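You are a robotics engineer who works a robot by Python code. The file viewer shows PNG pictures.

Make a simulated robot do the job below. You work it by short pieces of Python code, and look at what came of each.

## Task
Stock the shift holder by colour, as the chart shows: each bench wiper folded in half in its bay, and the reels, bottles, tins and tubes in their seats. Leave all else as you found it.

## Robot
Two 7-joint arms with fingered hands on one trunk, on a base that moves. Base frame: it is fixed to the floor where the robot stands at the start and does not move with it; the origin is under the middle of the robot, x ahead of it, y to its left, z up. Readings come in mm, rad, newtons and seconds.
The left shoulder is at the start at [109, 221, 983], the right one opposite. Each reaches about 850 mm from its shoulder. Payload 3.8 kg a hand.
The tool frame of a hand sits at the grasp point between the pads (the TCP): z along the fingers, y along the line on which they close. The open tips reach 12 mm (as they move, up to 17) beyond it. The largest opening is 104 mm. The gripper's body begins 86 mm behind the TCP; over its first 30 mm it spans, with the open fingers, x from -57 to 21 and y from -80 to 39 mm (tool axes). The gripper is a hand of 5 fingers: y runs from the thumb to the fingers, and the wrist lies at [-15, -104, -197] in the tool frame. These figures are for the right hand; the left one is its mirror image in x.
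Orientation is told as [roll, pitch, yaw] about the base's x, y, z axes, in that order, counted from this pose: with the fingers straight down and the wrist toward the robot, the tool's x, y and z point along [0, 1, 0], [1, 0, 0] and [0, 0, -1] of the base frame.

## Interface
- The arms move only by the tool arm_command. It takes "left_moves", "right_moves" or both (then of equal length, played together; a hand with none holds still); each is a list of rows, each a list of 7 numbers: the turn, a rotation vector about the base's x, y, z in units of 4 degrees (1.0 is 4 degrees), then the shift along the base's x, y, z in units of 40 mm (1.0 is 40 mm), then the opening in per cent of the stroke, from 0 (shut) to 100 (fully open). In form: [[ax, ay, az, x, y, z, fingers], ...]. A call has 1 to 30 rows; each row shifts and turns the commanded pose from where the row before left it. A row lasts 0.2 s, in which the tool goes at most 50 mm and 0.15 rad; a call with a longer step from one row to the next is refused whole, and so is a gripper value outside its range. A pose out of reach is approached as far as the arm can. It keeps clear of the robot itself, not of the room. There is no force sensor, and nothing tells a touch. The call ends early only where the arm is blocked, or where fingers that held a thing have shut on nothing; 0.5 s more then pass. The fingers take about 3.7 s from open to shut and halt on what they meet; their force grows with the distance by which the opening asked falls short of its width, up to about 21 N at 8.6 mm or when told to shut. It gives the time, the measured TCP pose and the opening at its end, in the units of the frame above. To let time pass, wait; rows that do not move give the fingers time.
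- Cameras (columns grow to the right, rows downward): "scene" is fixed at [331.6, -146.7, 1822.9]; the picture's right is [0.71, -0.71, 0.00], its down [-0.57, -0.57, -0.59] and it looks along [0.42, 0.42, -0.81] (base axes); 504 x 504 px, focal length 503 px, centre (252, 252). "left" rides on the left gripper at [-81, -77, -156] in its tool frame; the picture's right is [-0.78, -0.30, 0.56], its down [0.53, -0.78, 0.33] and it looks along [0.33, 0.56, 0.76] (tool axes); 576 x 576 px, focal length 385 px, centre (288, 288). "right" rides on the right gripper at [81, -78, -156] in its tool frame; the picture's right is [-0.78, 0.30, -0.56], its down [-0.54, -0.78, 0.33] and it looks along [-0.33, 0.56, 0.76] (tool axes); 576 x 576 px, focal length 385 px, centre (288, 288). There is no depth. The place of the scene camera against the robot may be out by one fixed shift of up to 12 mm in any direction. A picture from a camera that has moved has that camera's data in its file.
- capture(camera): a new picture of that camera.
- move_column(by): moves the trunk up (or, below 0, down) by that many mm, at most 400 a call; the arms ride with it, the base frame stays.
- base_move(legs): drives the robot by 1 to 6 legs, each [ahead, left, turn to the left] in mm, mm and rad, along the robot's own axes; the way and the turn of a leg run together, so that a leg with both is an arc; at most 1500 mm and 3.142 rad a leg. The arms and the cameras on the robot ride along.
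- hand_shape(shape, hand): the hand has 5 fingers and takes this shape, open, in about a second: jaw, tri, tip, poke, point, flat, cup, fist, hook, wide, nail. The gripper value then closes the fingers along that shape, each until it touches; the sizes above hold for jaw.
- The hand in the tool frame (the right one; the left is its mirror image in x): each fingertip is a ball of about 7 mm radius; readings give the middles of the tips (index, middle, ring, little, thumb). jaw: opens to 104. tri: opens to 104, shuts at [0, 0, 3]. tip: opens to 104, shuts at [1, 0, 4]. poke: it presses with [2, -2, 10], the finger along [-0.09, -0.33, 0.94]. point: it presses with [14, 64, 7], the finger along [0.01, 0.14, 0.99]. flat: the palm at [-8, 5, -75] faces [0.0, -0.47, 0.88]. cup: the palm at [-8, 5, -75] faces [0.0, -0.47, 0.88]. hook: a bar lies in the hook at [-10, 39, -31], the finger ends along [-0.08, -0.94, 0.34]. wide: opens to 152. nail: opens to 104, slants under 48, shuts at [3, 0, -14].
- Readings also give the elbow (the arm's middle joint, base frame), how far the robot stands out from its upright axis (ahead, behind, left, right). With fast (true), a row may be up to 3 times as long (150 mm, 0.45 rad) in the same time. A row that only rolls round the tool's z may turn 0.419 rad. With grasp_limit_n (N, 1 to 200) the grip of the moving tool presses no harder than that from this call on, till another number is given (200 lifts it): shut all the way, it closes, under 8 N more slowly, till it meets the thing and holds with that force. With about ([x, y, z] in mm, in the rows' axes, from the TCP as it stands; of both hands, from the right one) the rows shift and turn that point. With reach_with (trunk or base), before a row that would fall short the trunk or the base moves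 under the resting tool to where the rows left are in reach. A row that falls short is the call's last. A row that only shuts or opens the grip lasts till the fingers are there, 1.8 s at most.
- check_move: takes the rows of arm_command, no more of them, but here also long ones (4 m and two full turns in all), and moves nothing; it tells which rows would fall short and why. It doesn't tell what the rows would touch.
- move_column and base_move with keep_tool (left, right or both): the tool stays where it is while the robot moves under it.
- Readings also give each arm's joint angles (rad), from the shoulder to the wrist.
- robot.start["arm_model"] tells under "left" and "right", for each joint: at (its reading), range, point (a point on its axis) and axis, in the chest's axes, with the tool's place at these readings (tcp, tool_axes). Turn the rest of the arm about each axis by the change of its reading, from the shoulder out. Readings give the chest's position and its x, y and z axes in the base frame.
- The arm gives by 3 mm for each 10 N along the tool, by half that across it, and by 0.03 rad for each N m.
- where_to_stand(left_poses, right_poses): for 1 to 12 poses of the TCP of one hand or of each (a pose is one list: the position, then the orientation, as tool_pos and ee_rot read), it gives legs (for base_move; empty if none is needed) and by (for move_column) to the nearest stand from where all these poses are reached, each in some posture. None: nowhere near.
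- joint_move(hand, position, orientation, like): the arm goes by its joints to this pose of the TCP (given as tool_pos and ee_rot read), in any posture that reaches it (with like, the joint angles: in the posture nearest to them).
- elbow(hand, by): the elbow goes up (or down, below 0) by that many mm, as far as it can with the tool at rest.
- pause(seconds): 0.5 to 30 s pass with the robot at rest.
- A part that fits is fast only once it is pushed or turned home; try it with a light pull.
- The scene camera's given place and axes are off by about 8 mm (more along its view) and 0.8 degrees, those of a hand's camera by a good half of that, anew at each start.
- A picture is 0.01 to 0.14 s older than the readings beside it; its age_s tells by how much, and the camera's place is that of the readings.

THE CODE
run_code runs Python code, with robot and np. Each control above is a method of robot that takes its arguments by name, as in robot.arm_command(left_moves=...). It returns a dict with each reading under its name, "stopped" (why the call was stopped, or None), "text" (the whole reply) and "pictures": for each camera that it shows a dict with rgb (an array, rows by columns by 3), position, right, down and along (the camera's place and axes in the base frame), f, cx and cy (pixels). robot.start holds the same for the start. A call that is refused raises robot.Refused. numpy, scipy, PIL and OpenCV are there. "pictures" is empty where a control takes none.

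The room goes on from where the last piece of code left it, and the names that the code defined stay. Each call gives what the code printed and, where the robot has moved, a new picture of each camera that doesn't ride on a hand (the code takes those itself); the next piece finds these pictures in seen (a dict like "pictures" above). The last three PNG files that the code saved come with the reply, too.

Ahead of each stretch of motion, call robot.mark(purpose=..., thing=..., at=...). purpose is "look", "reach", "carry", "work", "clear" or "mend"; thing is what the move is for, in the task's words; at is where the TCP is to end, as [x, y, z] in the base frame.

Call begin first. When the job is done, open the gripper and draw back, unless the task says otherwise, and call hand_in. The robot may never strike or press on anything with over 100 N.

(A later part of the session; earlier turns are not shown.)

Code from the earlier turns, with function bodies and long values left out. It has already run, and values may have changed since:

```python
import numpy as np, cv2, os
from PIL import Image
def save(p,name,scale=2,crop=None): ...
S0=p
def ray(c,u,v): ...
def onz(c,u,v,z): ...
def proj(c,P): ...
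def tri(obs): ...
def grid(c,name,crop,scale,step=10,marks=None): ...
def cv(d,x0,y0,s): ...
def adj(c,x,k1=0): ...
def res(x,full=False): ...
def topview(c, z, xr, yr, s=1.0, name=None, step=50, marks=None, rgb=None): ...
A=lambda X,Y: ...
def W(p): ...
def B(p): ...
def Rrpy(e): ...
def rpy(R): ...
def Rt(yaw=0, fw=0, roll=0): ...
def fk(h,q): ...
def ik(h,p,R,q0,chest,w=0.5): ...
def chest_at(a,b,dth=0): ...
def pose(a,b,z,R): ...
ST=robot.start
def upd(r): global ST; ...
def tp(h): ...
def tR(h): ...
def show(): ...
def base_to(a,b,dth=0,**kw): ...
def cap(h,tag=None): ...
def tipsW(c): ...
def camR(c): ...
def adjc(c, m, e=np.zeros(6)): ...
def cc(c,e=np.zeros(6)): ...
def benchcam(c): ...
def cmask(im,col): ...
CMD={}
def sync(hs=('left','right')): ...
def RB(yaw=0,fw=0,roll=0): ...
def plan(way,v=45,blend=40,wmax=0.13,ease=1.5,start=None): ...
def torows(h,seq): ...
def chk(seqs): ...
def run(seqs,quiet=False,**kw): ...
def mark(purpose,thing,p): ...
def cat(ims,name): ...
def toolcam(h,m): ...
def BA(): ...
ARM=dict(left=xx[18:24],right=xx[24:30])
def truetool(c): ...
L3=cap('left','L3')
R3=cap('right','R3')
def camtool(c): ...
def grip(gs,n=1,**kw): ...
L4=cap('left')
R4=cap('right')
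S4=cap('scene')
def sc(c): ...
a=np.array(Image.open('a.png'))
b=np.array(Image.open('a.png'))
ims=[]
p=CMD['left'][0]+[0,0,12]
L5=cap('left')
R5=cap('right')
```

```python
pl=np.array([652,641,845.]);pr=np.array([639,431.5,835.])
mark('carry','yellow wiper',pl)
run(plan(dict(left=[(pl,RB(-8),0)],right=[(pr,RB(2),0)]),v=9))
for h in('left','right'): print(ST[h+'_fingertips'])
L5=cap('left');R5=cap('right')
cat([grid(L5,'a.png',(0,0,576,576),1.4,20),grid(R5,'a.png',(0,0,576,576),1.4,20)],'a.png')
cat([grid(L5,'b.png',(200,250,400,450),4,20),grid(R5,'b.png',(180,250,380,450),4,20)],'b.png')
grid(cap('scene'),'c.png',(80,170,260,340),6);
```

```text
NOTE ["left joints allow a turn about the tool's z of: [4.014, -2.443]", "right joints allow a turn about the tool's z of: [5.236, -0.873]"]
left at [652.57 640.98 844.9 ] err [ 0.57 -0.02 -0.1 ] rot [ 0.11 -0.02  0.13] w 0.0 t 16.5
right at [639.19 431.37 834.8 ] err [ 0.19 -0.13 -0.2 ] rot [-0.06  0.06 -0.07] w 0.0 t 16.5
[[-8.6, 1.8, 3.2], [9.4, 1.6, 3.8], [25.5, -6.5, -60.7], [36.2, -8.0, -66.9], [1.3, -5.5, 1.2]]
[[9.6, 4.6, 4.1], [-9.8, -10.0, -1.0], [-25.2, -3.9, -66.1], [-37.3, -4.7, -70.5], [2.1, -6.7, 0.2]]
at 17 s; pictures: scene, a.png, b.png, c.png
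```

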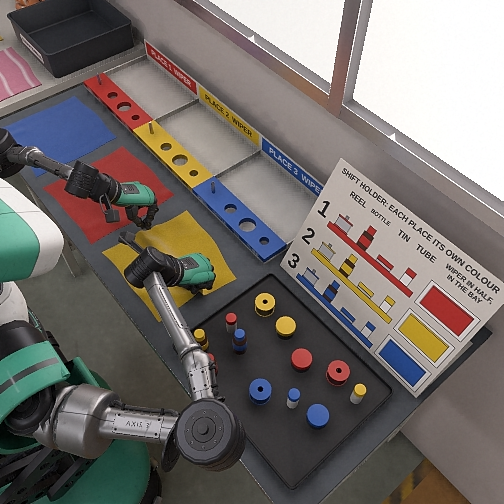

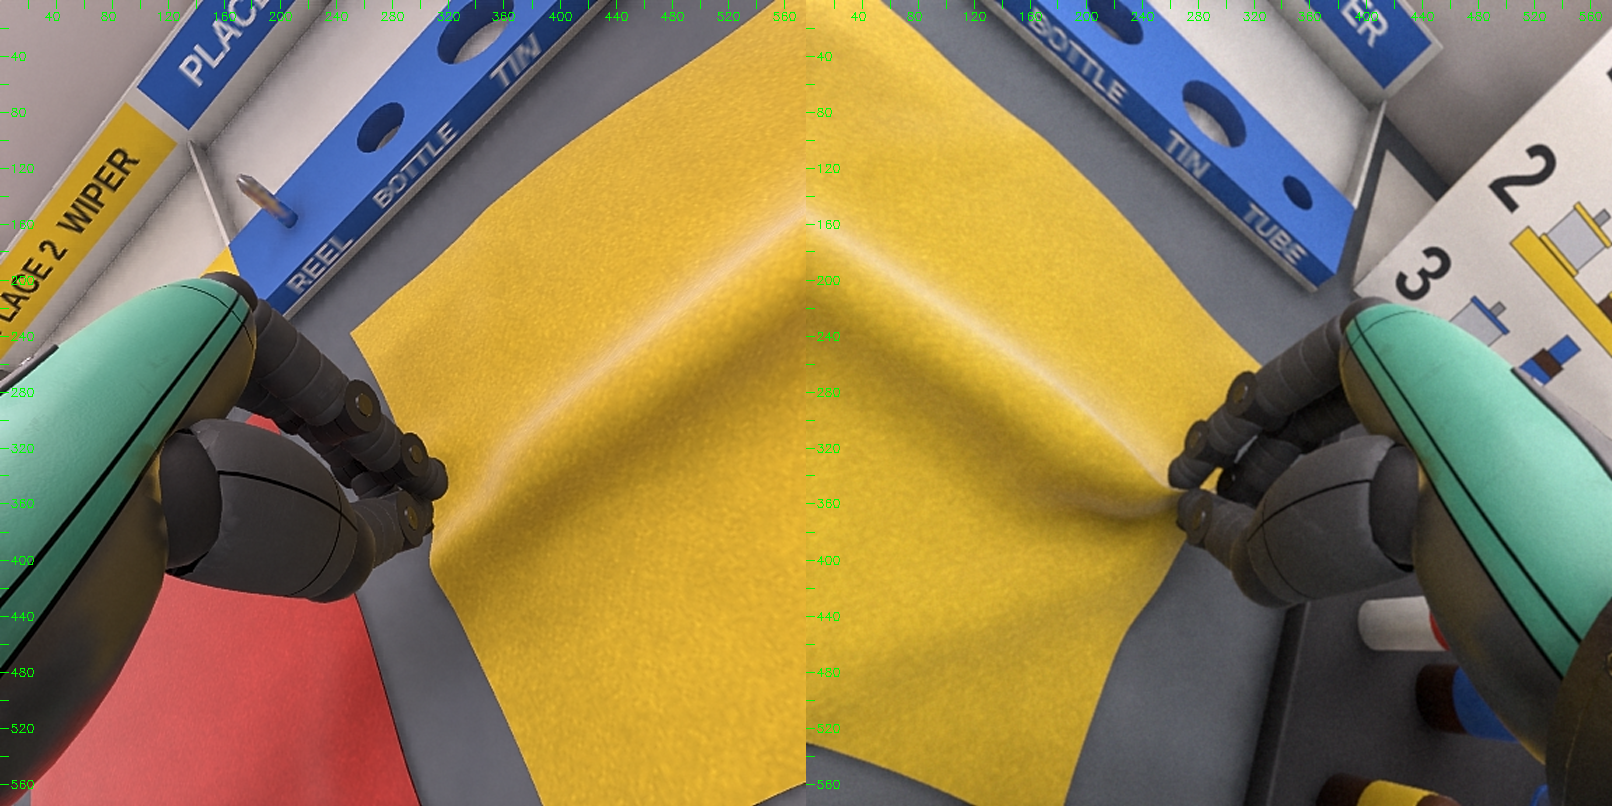

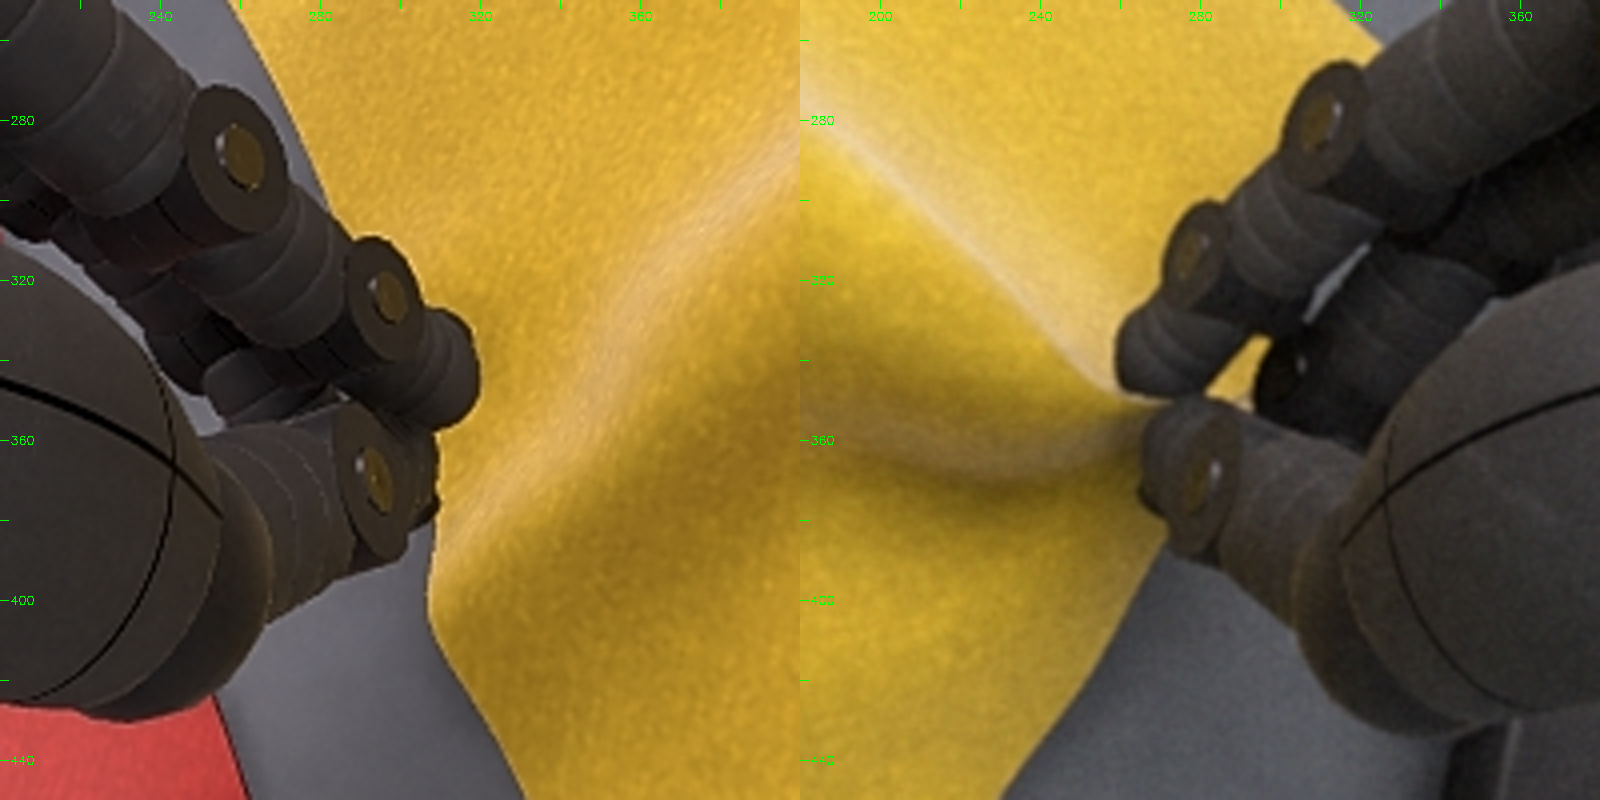

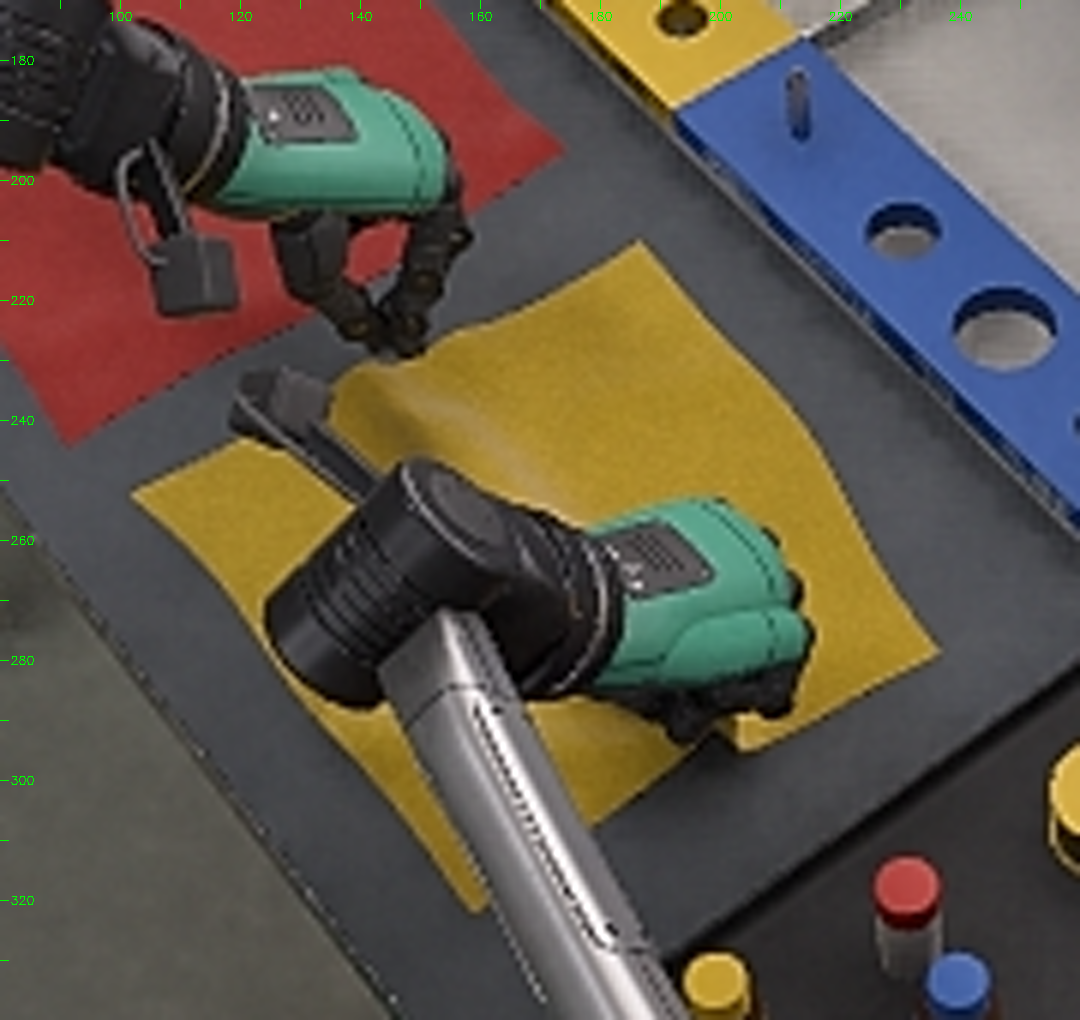

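```python
S5=sc(cap('scene')); L5c=cc(L5,ARM['left']); R5c=cc(R5,ARM['right'])
for uv in [(141.7,230.3),(139,231),(144,230.3)]:
    P_,e=tri([(S5,*uv),(L5c,308,395)]); print(B(P_),e)
for n,uv in dict(FL=(640,240),NL=(131,495),FR=(942,653),NR=(477,913)).items(): print(n,B(onz(S5,uv[0]/6+80,uv[1]/6+170,802.2)))
print(B(onz(L5c,351/1.4,333/1.4,802.2)))
```

```text
[642.43 660.09 809.92] [array([-0. ,  0.1]), array([-0.3, -0.2])]
[633.42 651.65 825.9 ] [array([ 0.3, -0.7]), array([3.5, 2.3])]
[650.64 668.13 793.62] [array([-0.2,  0.5]), array([-2. , -1.4])]
FL [771.85 649.65 802.2 ]
NL [532.44 668.81 802.2 ]
FR [740.23 400.76 802.2 ]
NR [535.09 420.56 802.2 ]
[770.81 648.26 802.2 ]
at 17 s; pictures: none, as the robot has not moved
```

```python
mark('mend','yellow wiper',[651.5,637,810])
sq=plan(dict(left=[([651.5,637,840],RB(-8),54),([651.5,637,816],None,54),([651.5,637,810],None,54)]),v=[1.0,10,3],blend=[1,3,1],ease=0.5)
print(len(sq['left']))
sq['left']=[(np.array([652,640,844.]),RB(-8),54),(np.array([651.8,639,843.]),RB(-8),54),(np.array([651.6,638,841.]),RB(-8),54),(np.array([651.5,637,839.]),RB(-8),54),(np.array([651.5,637,836.]),RB(-8),54),(np.array([651.5,637,833.]),RB(-8),54),(np.array([651.5,637,830.]),RB(-8),54),(np.array([651.5,637,826.]),RB(-8),54),(np.array([651.5,637,822.]),RB(-8),54),(np.array([651.5,637,818.]),RB(-8),54),(np.array([651.5,637,814.]),RB(-8),54),(np.array([651.5,637,811.5]),RB(-8),54),(np.array([651.5,637,810.]),RB(-8),54)]
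run(sq); print(ST['left_fingertips'])
La=cap('left')
grip(dict(left=0),n=2); print(ST['left_fingertips'])
Lb=cap('left')
cat([grid(La,'a.png',(150,180,450,520),2.6,20),grid(Lb,'a.png',(150,180,450,520),2.6,20)],'a.png')
grid(cap('scene'),'c.png',(80,170,260,340),6);
```

```text
11
NOTE ["left joints allow a turn about the tool's z of: [4.014, -2.269]"]
left at [652.13 636.51 812.6 ] err [ 0.63 -0.49  2.6 ] rot [ 0.06 -0.41  0.13] w 56.4 t 19.6
[[-9.8, 35.0, 3.7], [9.4, 33.6, 3.8], [24.9, -6.3, -55.8], [36.7, -8.1, -62.4], [0.7, -36.5, 2.9]]
NOTE ["left joints allow a turn about the tool's z of: [4.014, -2.269]"]
left at [653.01 636.7  811.7 ] err [ 1.51 -0.3   1.7 ] rot [-0.04 -0.28  0.13] w 17.7 t 22.3
[[-8.0, 13.8, 3.2], [8.5, 10.9, -1.4], [23.9, -7.1, -62.3], [35.9, -7.8, -67.5], [-1.9, 3.6, -3.9]]
at 22 s; pictures: scene, a.png, c.png
```

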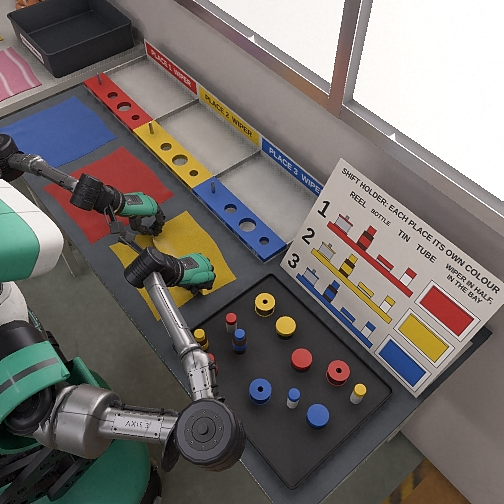

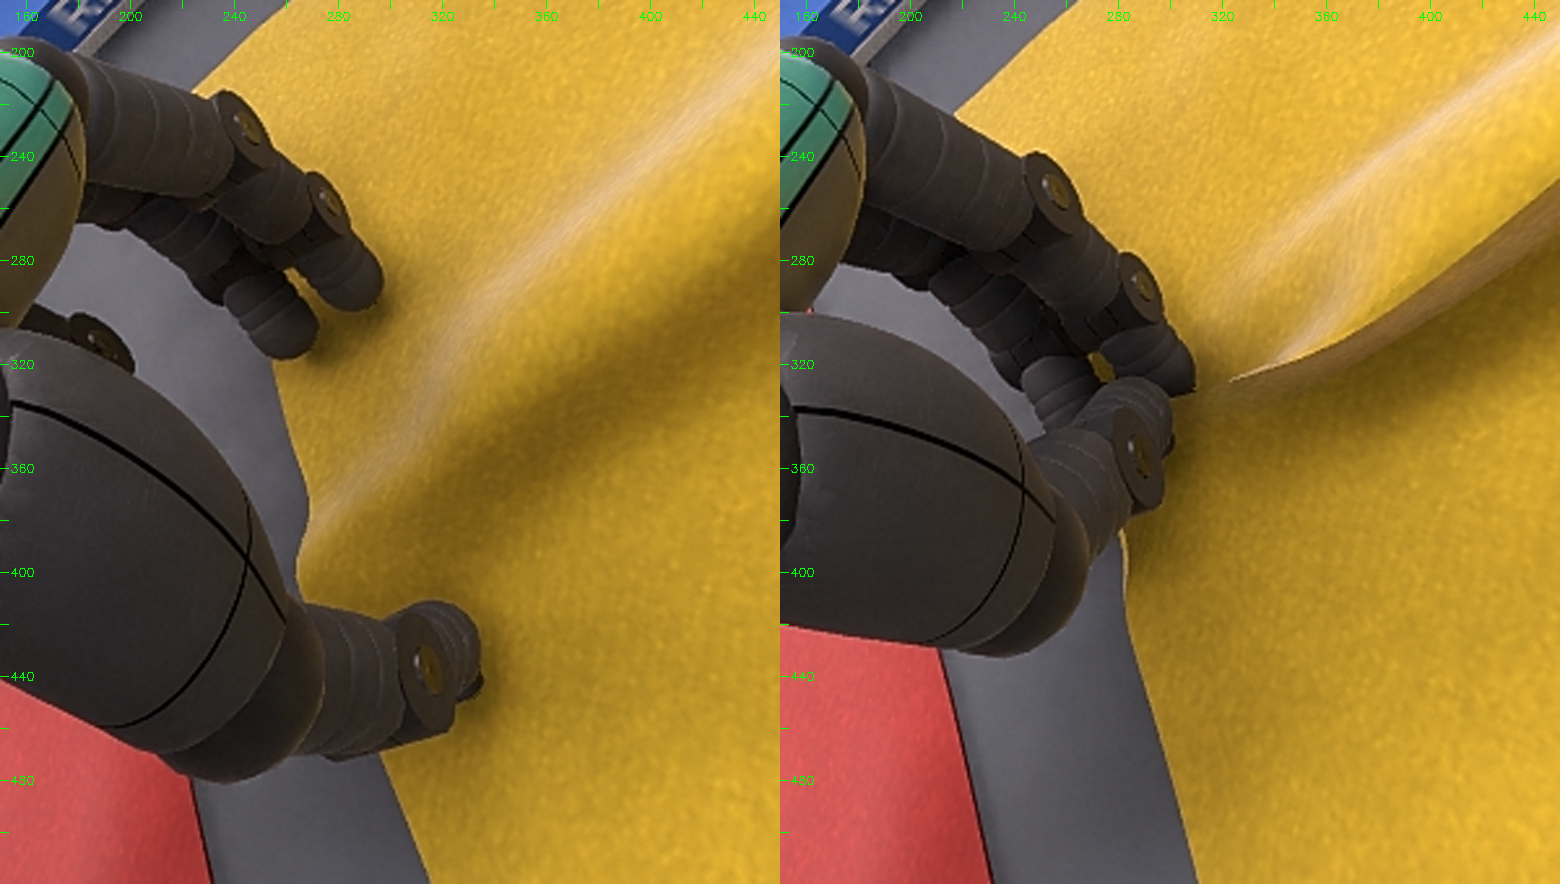

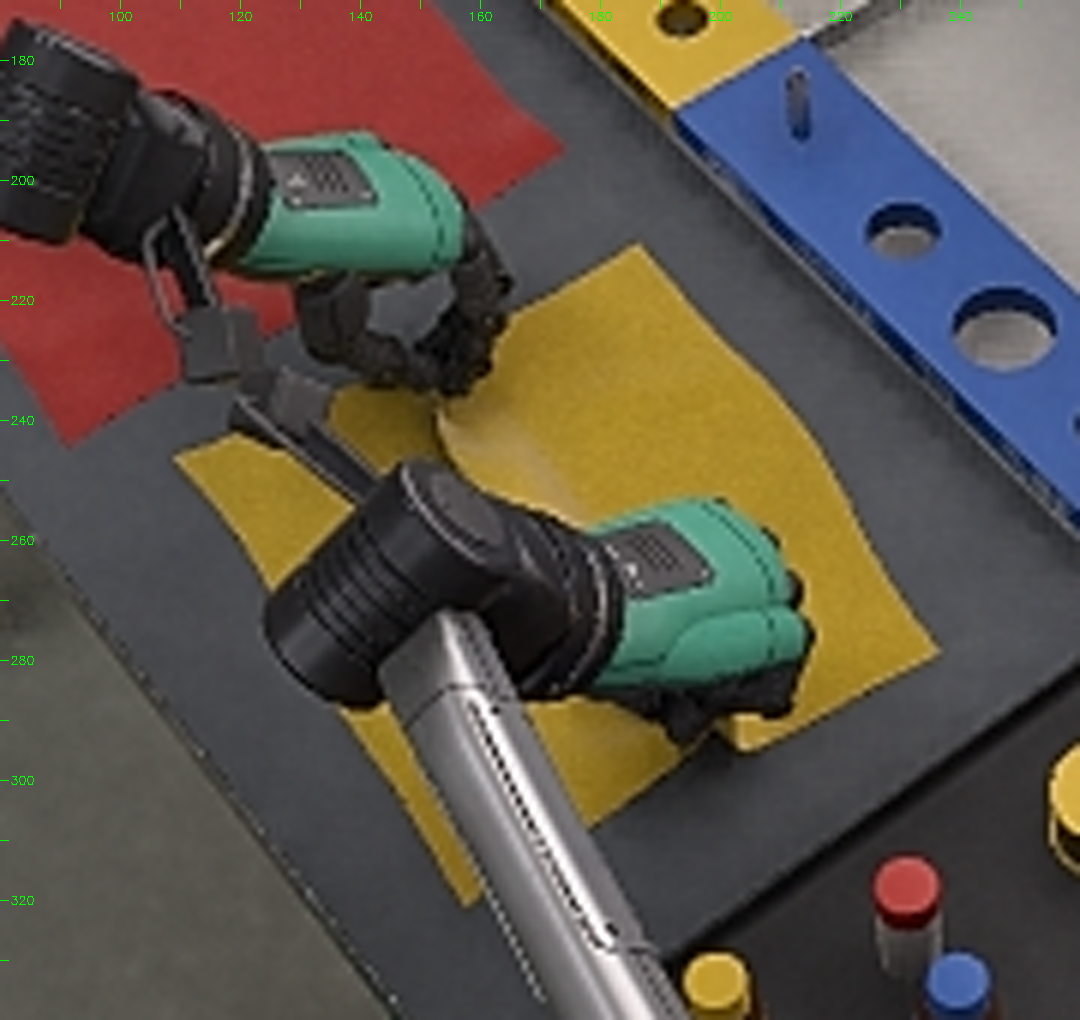

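```python
mark('carry','yellow wiper',[660,638,990])
sq=plan(dict(left=[([650,637,850],RB(-7),0),([650,638,930],RB(-5),0),([670,638,990],RB(-5,8),0)],right=[([641,431.5,850],RB(3),0),([649,431,930],RB(5),0),([669,431,988.5],RB(5,8),0)]),v=[12,25,30],blend=20)
run(sq)
for h in('left','right'): print(ST[h+'_fingertips'])
L6=cap('left');R6=cap('right');S6=cap('scene')
cat([grid(L6,'a.png',(0,0,576,576),1.4,20),grid(R6,'a.png',(0,0,576,576),1.4,20)],'a.png')
grid(S6,'c.png',(60,130,260,330),6);
```

```text
STOPPED stopped in row 8 (left hand): the held thing left the tool; the commanded pose is now the measured one
NOTE ["left joints allow a turn about the tool's z of: [3.665, -2.443]", "right joints allow a turn about the tool's z of: [4.189, -0.873]", 'stopped in row 8 (left hand): the held thing left the tool; the commanded pose is now the measured one']
left at [654.42 637.65 938.8 ] err [-15.58  -0.35 -51.2 ] rot [0.27 6.4  0.03] w 0.0 t 24.5
right at [652.87 430.38 939.1 ] err [-16.13  -0.62 -49.4 ] rot [-0.66  6.36 -0.16] w 0.0 t 24.5
[[-9.6, 6.9, 4.2], [8.9, 6.0, 2.7], [25.0, -6.4, -57.0], [36.2, -8.3, -63.9], [-0.8, 1.2, -0.3]]
[[9.6, 4.6, 4.1], [-9.8, -10.0, -1.0], [-25.2, -3.9, -66.1], [-37.3, -4.7, -70.5], [2.1, -6.7, 0.2]]
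at 26 s; pictures: scene, a.png, c.png
```

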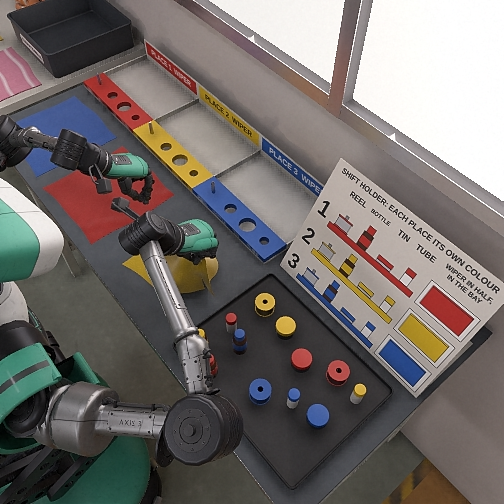

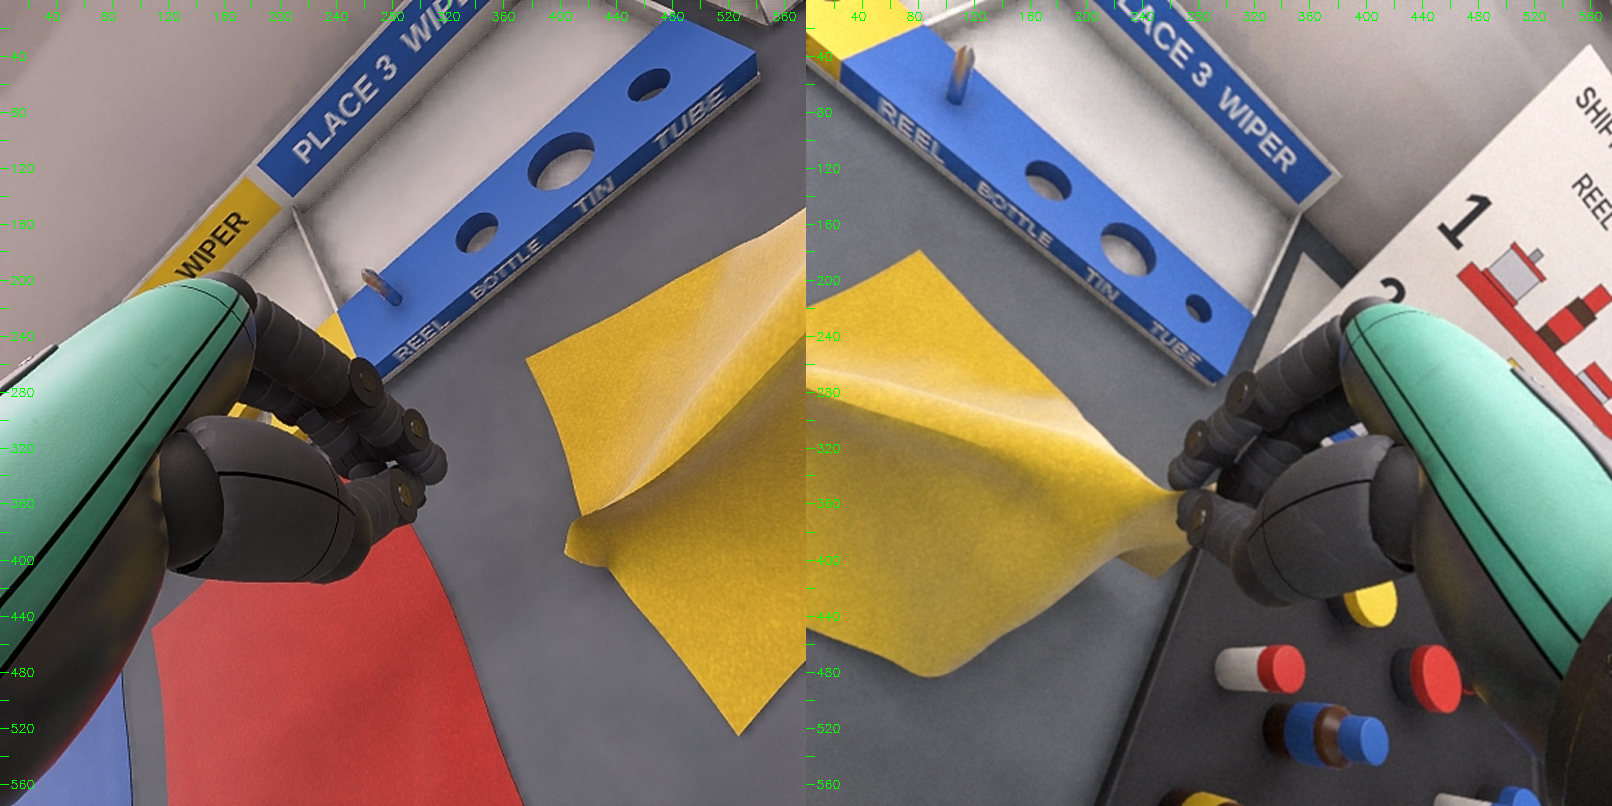

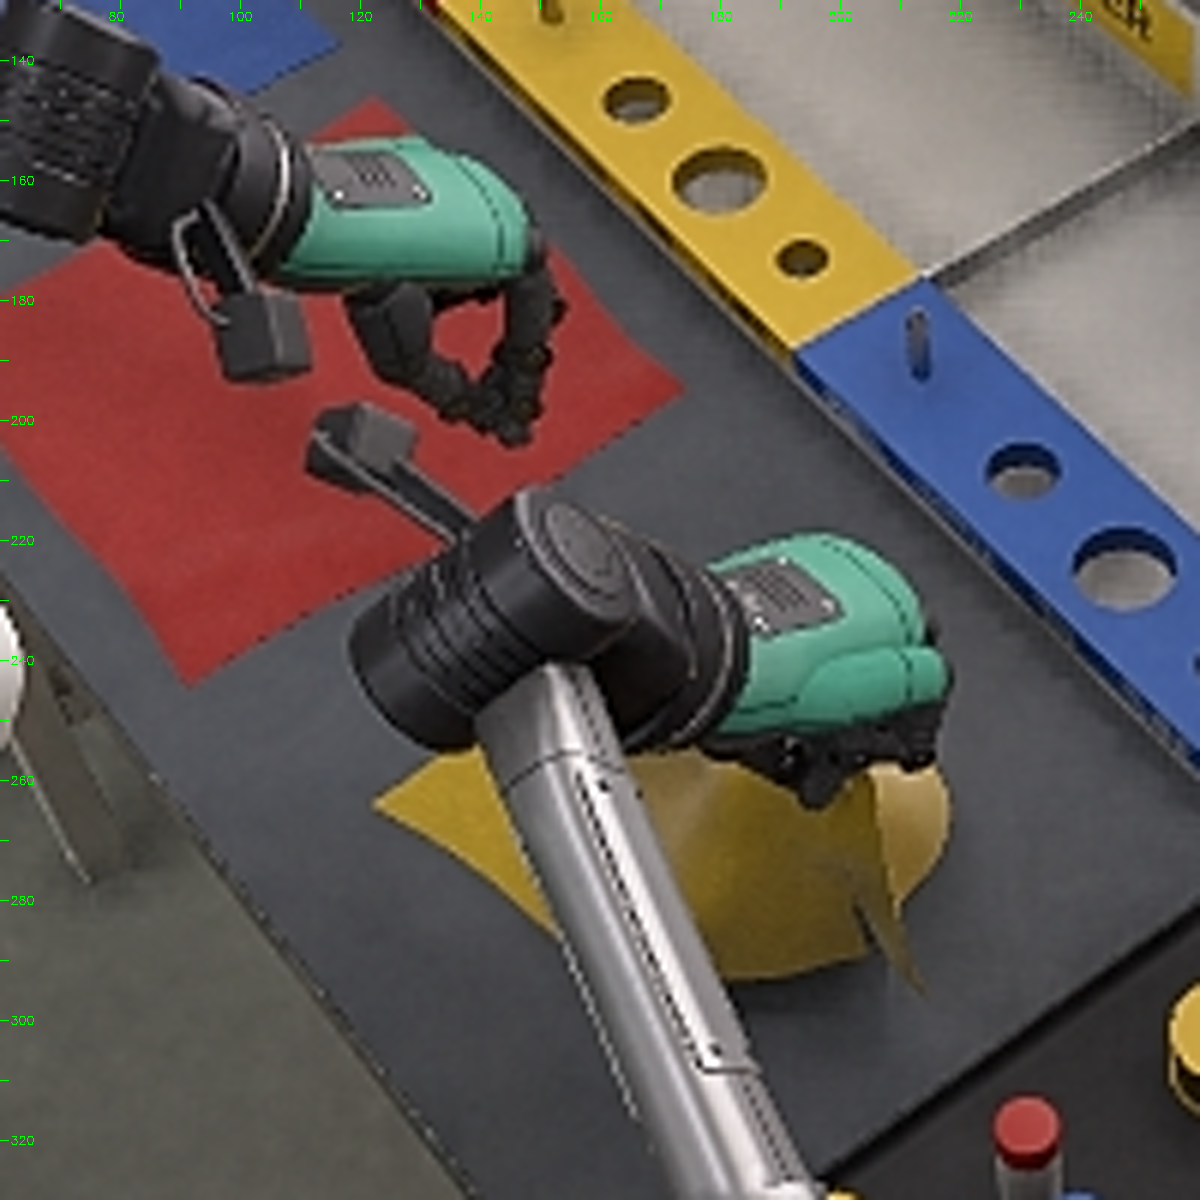

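```python
sync()
L6c=benchcam(cc(L6,ARM['left']))
print('FL',onz(L6c,526/1.4,358/1.4,802.2),'NL',onz(L6c,738/1.4,737/1.4,802.2))
print('NL scene',B(onz(sc(S6),371/6+60,805/6+130,802.2)))
pr=B(tp('right'))+[1,-2.5,-3]
for uv in [(407,375),(404,393),(415,368),(440,356),(480,325)]:
    print(uv,[(onz(L6c,*uv,z).round(),np.linalg.norm(onz(L6c,*uv,z)-pr).round()) for z in (805,815,825,835,845,855)])
grid(L6,'a.png',(350,150,576,550),3.5,10);
```

```text
FL [759.09 591.32 802.2 ] NL [551.63 610.54 802.2 ]
NL scene [552.1 608.3 802.2]
(407, 375) [(array([657., 623., 805.]), np.float64(235.0)), (array([654., 621., 815.]), np.float64(228.0)), (array([651., 619., 825.]), np.float64(221.0)), (array([647., 617., 835.]), np.float64(215.0)), (array([644., 615., 845.]), np.float64(209.0)), (array([641., 613., 855.]), np.float64(203.0))]
(404, 393) [(array([647., 631., 805.]), np.float64(242.0)), (array([645., 629., 815.]), np.float64(235.0)), (array([642., 627., 825.]), np.float64(228.0)), (array([639., 625., 835.]), np.float64(222.0)), (array([636., 623., 845.]), np.float64(216.0)), (array([633., 620., 855.]), np.float64(210.0))]
(415, 368) [(array([658., 615., 805.]), np.float64(228.0)), (array([655., 613., 815.]), np.float64(221.0)), (array([652., 612., 825.]), np.float64(215.0)), (array([648., 610., 835.]), np.float64(209.0)), (array([645., 609., 845.]), np.float64(203.0)), (array([642., 607., 855.]), np.float64(197.0))]
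(440, 356) [(array([656., 596., 805.]), np.float64(213.0)), (array([653., 595., 815.]), np.float64(206.0)), (array([650., 594., 825.]), np.float64(200.0)), (array([646., 593., 835.]), np.float64(194.0)), (array([643., 592., 845.]), np.float64(188.0)), (array([640., 591., 855.]), np.float64(183.0))]
(480, 325) [(array([659., 562., 805.]), np.float64(187.0)), (array([656., 562., 815.]), np.float64(181.0)), (array([653., 562., 825.]), np.float64(174.0)), (array([649., 563., 835.]), np.float64(168.0)), (array([646., 563., 845.]), np.float64(163.0)), (array([643., 563., 855.]), np.float64(158.0))]
at 26 s; pictures: a.png
```

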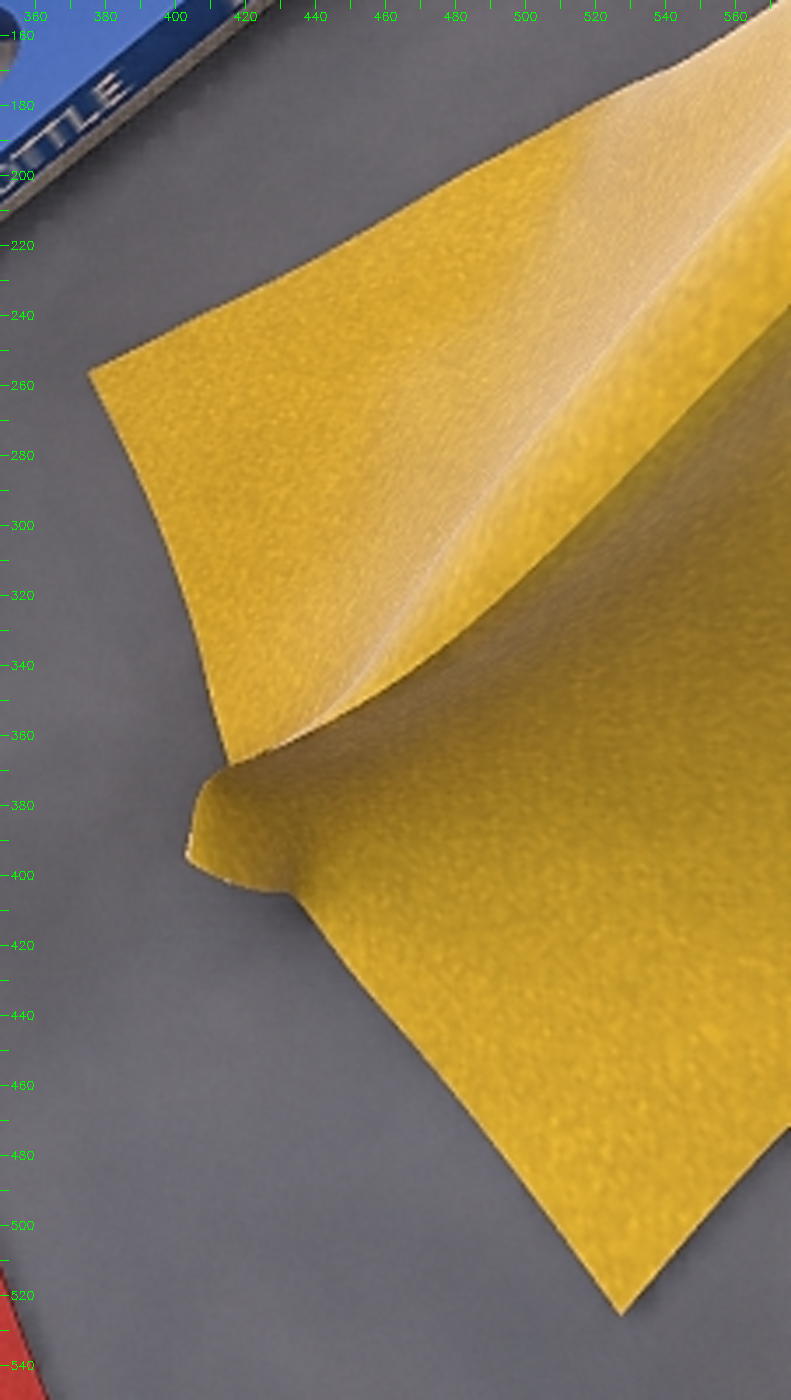

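```python
mark('mend','yellow wiper',[659,584,811])
CMD['left'][2]=52
sq=plan(dict(left=[([659,588,880],RB(-7),52),([659,584,830],None,52),([659,584,811],None,52)]),v=[11,12,6],blend=[20,8,1])
run(sq); print(ST['left_fingertips'])
La=cap('left');Ra=cap('right')
cat([grid(La,'a.png',(0,0,576,576),1.4,20),grid(Ra,'a.png',(0,0,576,576),1.4,20)],'a.png')
```

```text
NOTE ["left joints allow a turn about the tool's z of: [4.014, -1.396]"]
left at [658.91 583.93 812.8 ] err [-0.09 -0.07  1.8 ] rot [-0.16 -0.38 -0.07] w 54.1 t 29.2
[[-7.9, 34.1, 4.3], [8.9, 33.1, 4.2], [24.5, -7.0, -54.6], [36.8, -8.4, -62.7], [-0.3, -35.0, 2.6]]
at 30 s; pictures: scene, a.png
```

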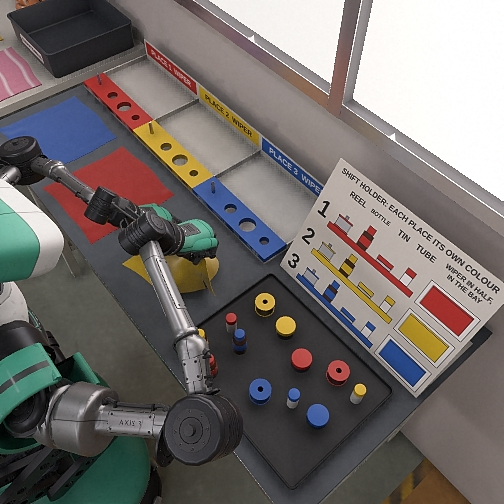

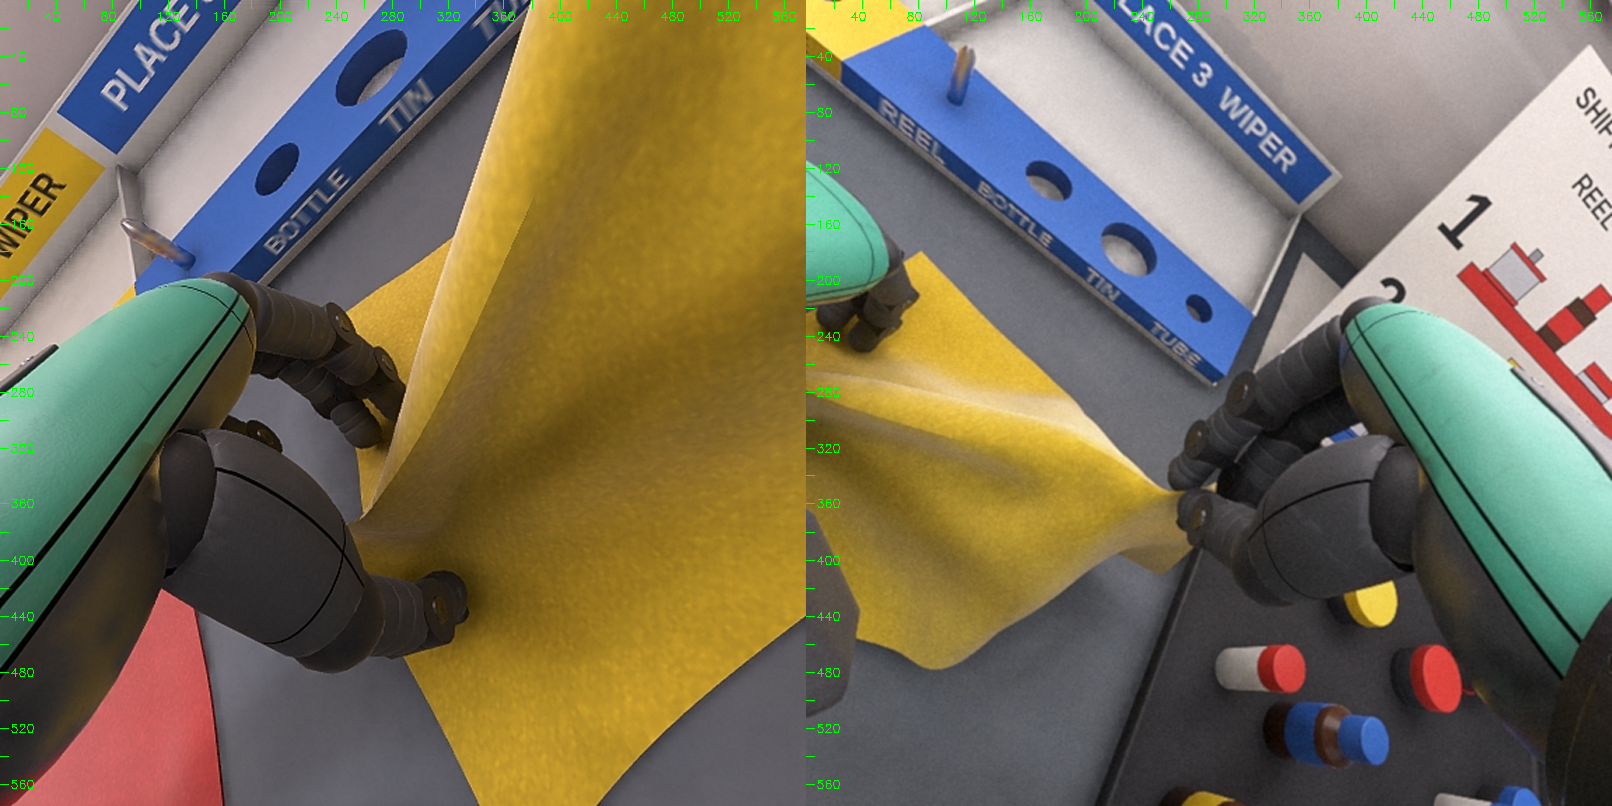

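```python
grip(dict(left=0),n=2); print(ST['left_fingertips'])
Lb=cap('left');Rb_=cap('right')
cat([grid(Lb,'a.png',(0,0,576,576),1.4,20),grid(Rb_,'a.png',(0,0,576,576),1.4,20)],'a.png')
grid(Lb,'b.png',(200,250,400,450),5,20);
```

```text
NOTE ["left joints allow a turn about the tool's z of: [4.014, -1.396]"]
left at [658.62 583.8  812.5 ] err [-0.38 -0.2   1.5 ] rot [-0.14 -0.21 -0.07] w 1.3 t 33.0
[[-7.7, 3.0, 2.7], [7.3, 3.7, 2.6], [23.8, -6.8, -61.5], [36.0, -7.4, -67.4], [-1.4, -11.2, 1.8]]
at 34 s; pictures: scene, a.png, b.png
```

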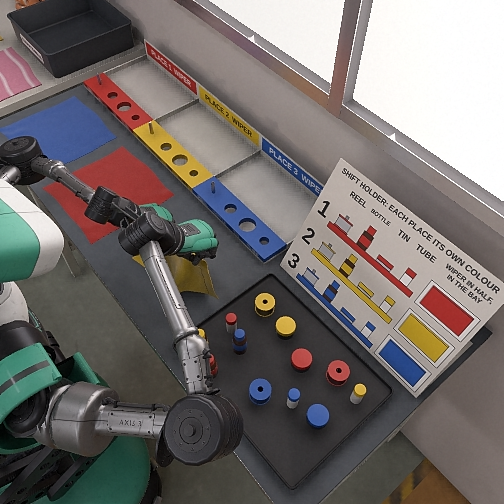

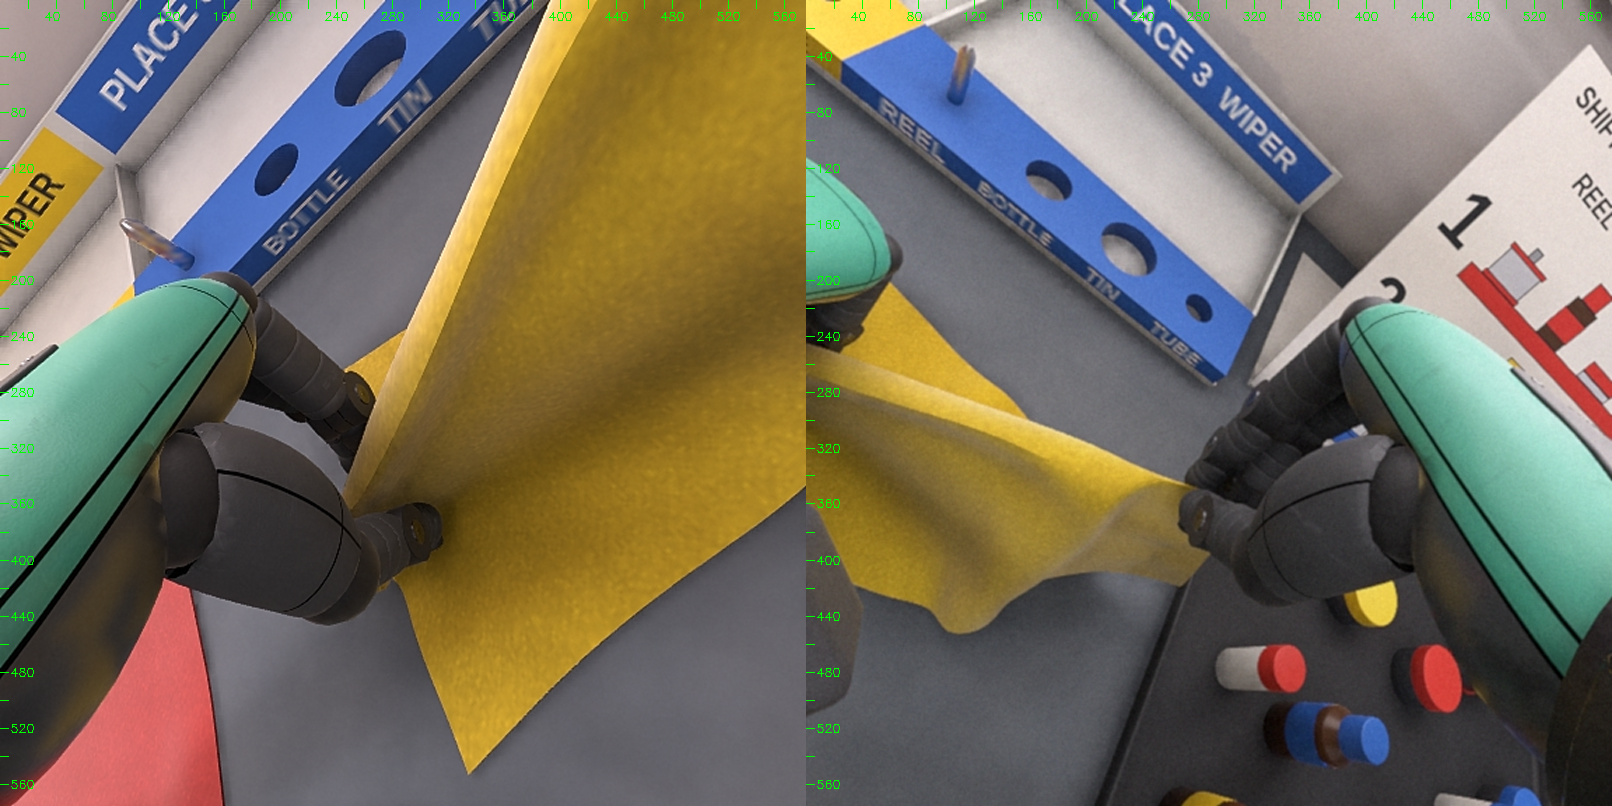

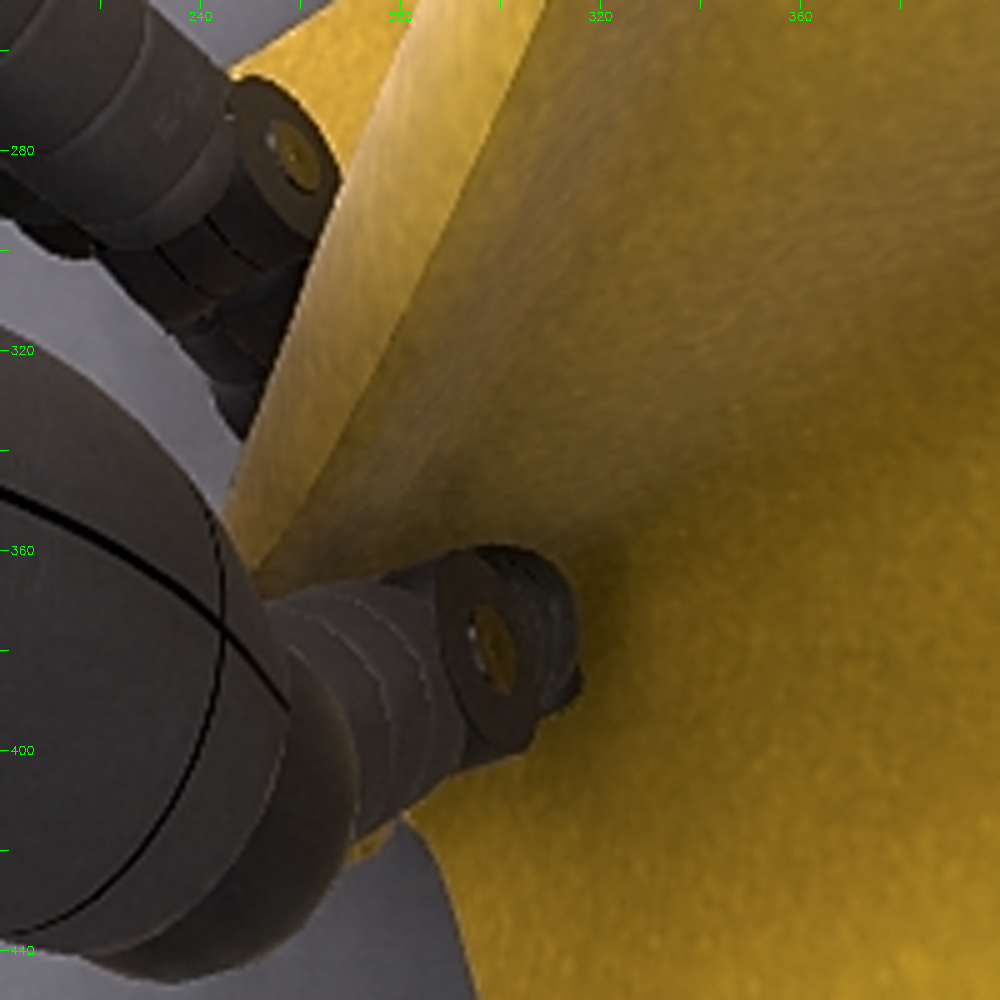

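```python
print(ST['right_fingertips'],ST['right_width'])
Lbc=benchcam(cc(Lb,ARM['left'])); Rbc=benchcam(cc(Rb_,ARM['right']))
print('NL',onz(Lbc,468/1.4,775/1.4,802.2))
mark('carry','yellow wiper',[654,617,935])
sq=plan(dict(left=[([657,592,855],RB(-9),0),([654,617,935],RB(-10),0)],right=[([653,430.5,940],RB(8),0),([653,430.5,960],RB(10),0)]),v=[12,15],blend=30)
run(sq)
for h in('left','right'): print(ST[h+'_fingertips'])
L7=cap('left');R7=cap('right');S7=cap('scene')
cat([grid(L7,'a.png',(0,0,576,576),1.4,20),grid(R7,'a.png',(0,0,576,576),1.4,20)],'a.png')
grid(S7,'c.png',(60,130,260,330),6);
```

```text
[[1.1, 8.0, 4.9], [-9.3, -10.2, -1.0], [-25.2, -3.9, -66.1], [-37.3, -4.7, -70.5], [1.1, -5.7, 1.2]] 0.0
NL [579.   610.35 802.2 ]
NOTE ["left joints allow a turn about the tool's z of: [3.665, -2.443]", "right joints allow a turn about the tool's z of: [4.189, -0.698]"]
left at [653.62 617.36 935.5 ] err [-0.38  0.36  0.5 ] rot [-0.12 -0.04  0.01] w 0.0 t 36.5
right at [652.96 430.49 960.3 ] err [-0.04 -0.01  0.3 ] rot [ 0.11  0.02 -0.05] w 0.0 t 36.5
[[-7.1, 1.4, 4.0], [9.9, 0.5, 3.0], [25.1, -4.9, -65.1], [36.6, -5.5, -70.3], [0.3, -13.5, 3.2]]
[[1.1, 8.0, 4.9], [-9.3, -10.2, -1.0], [-25.2, -3.9, -66.1], [-37.3, -4.7, -70.5], [1.1, -5.7, 1.2]]
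at 37 s; pictures: scene, a.png, c.png
```

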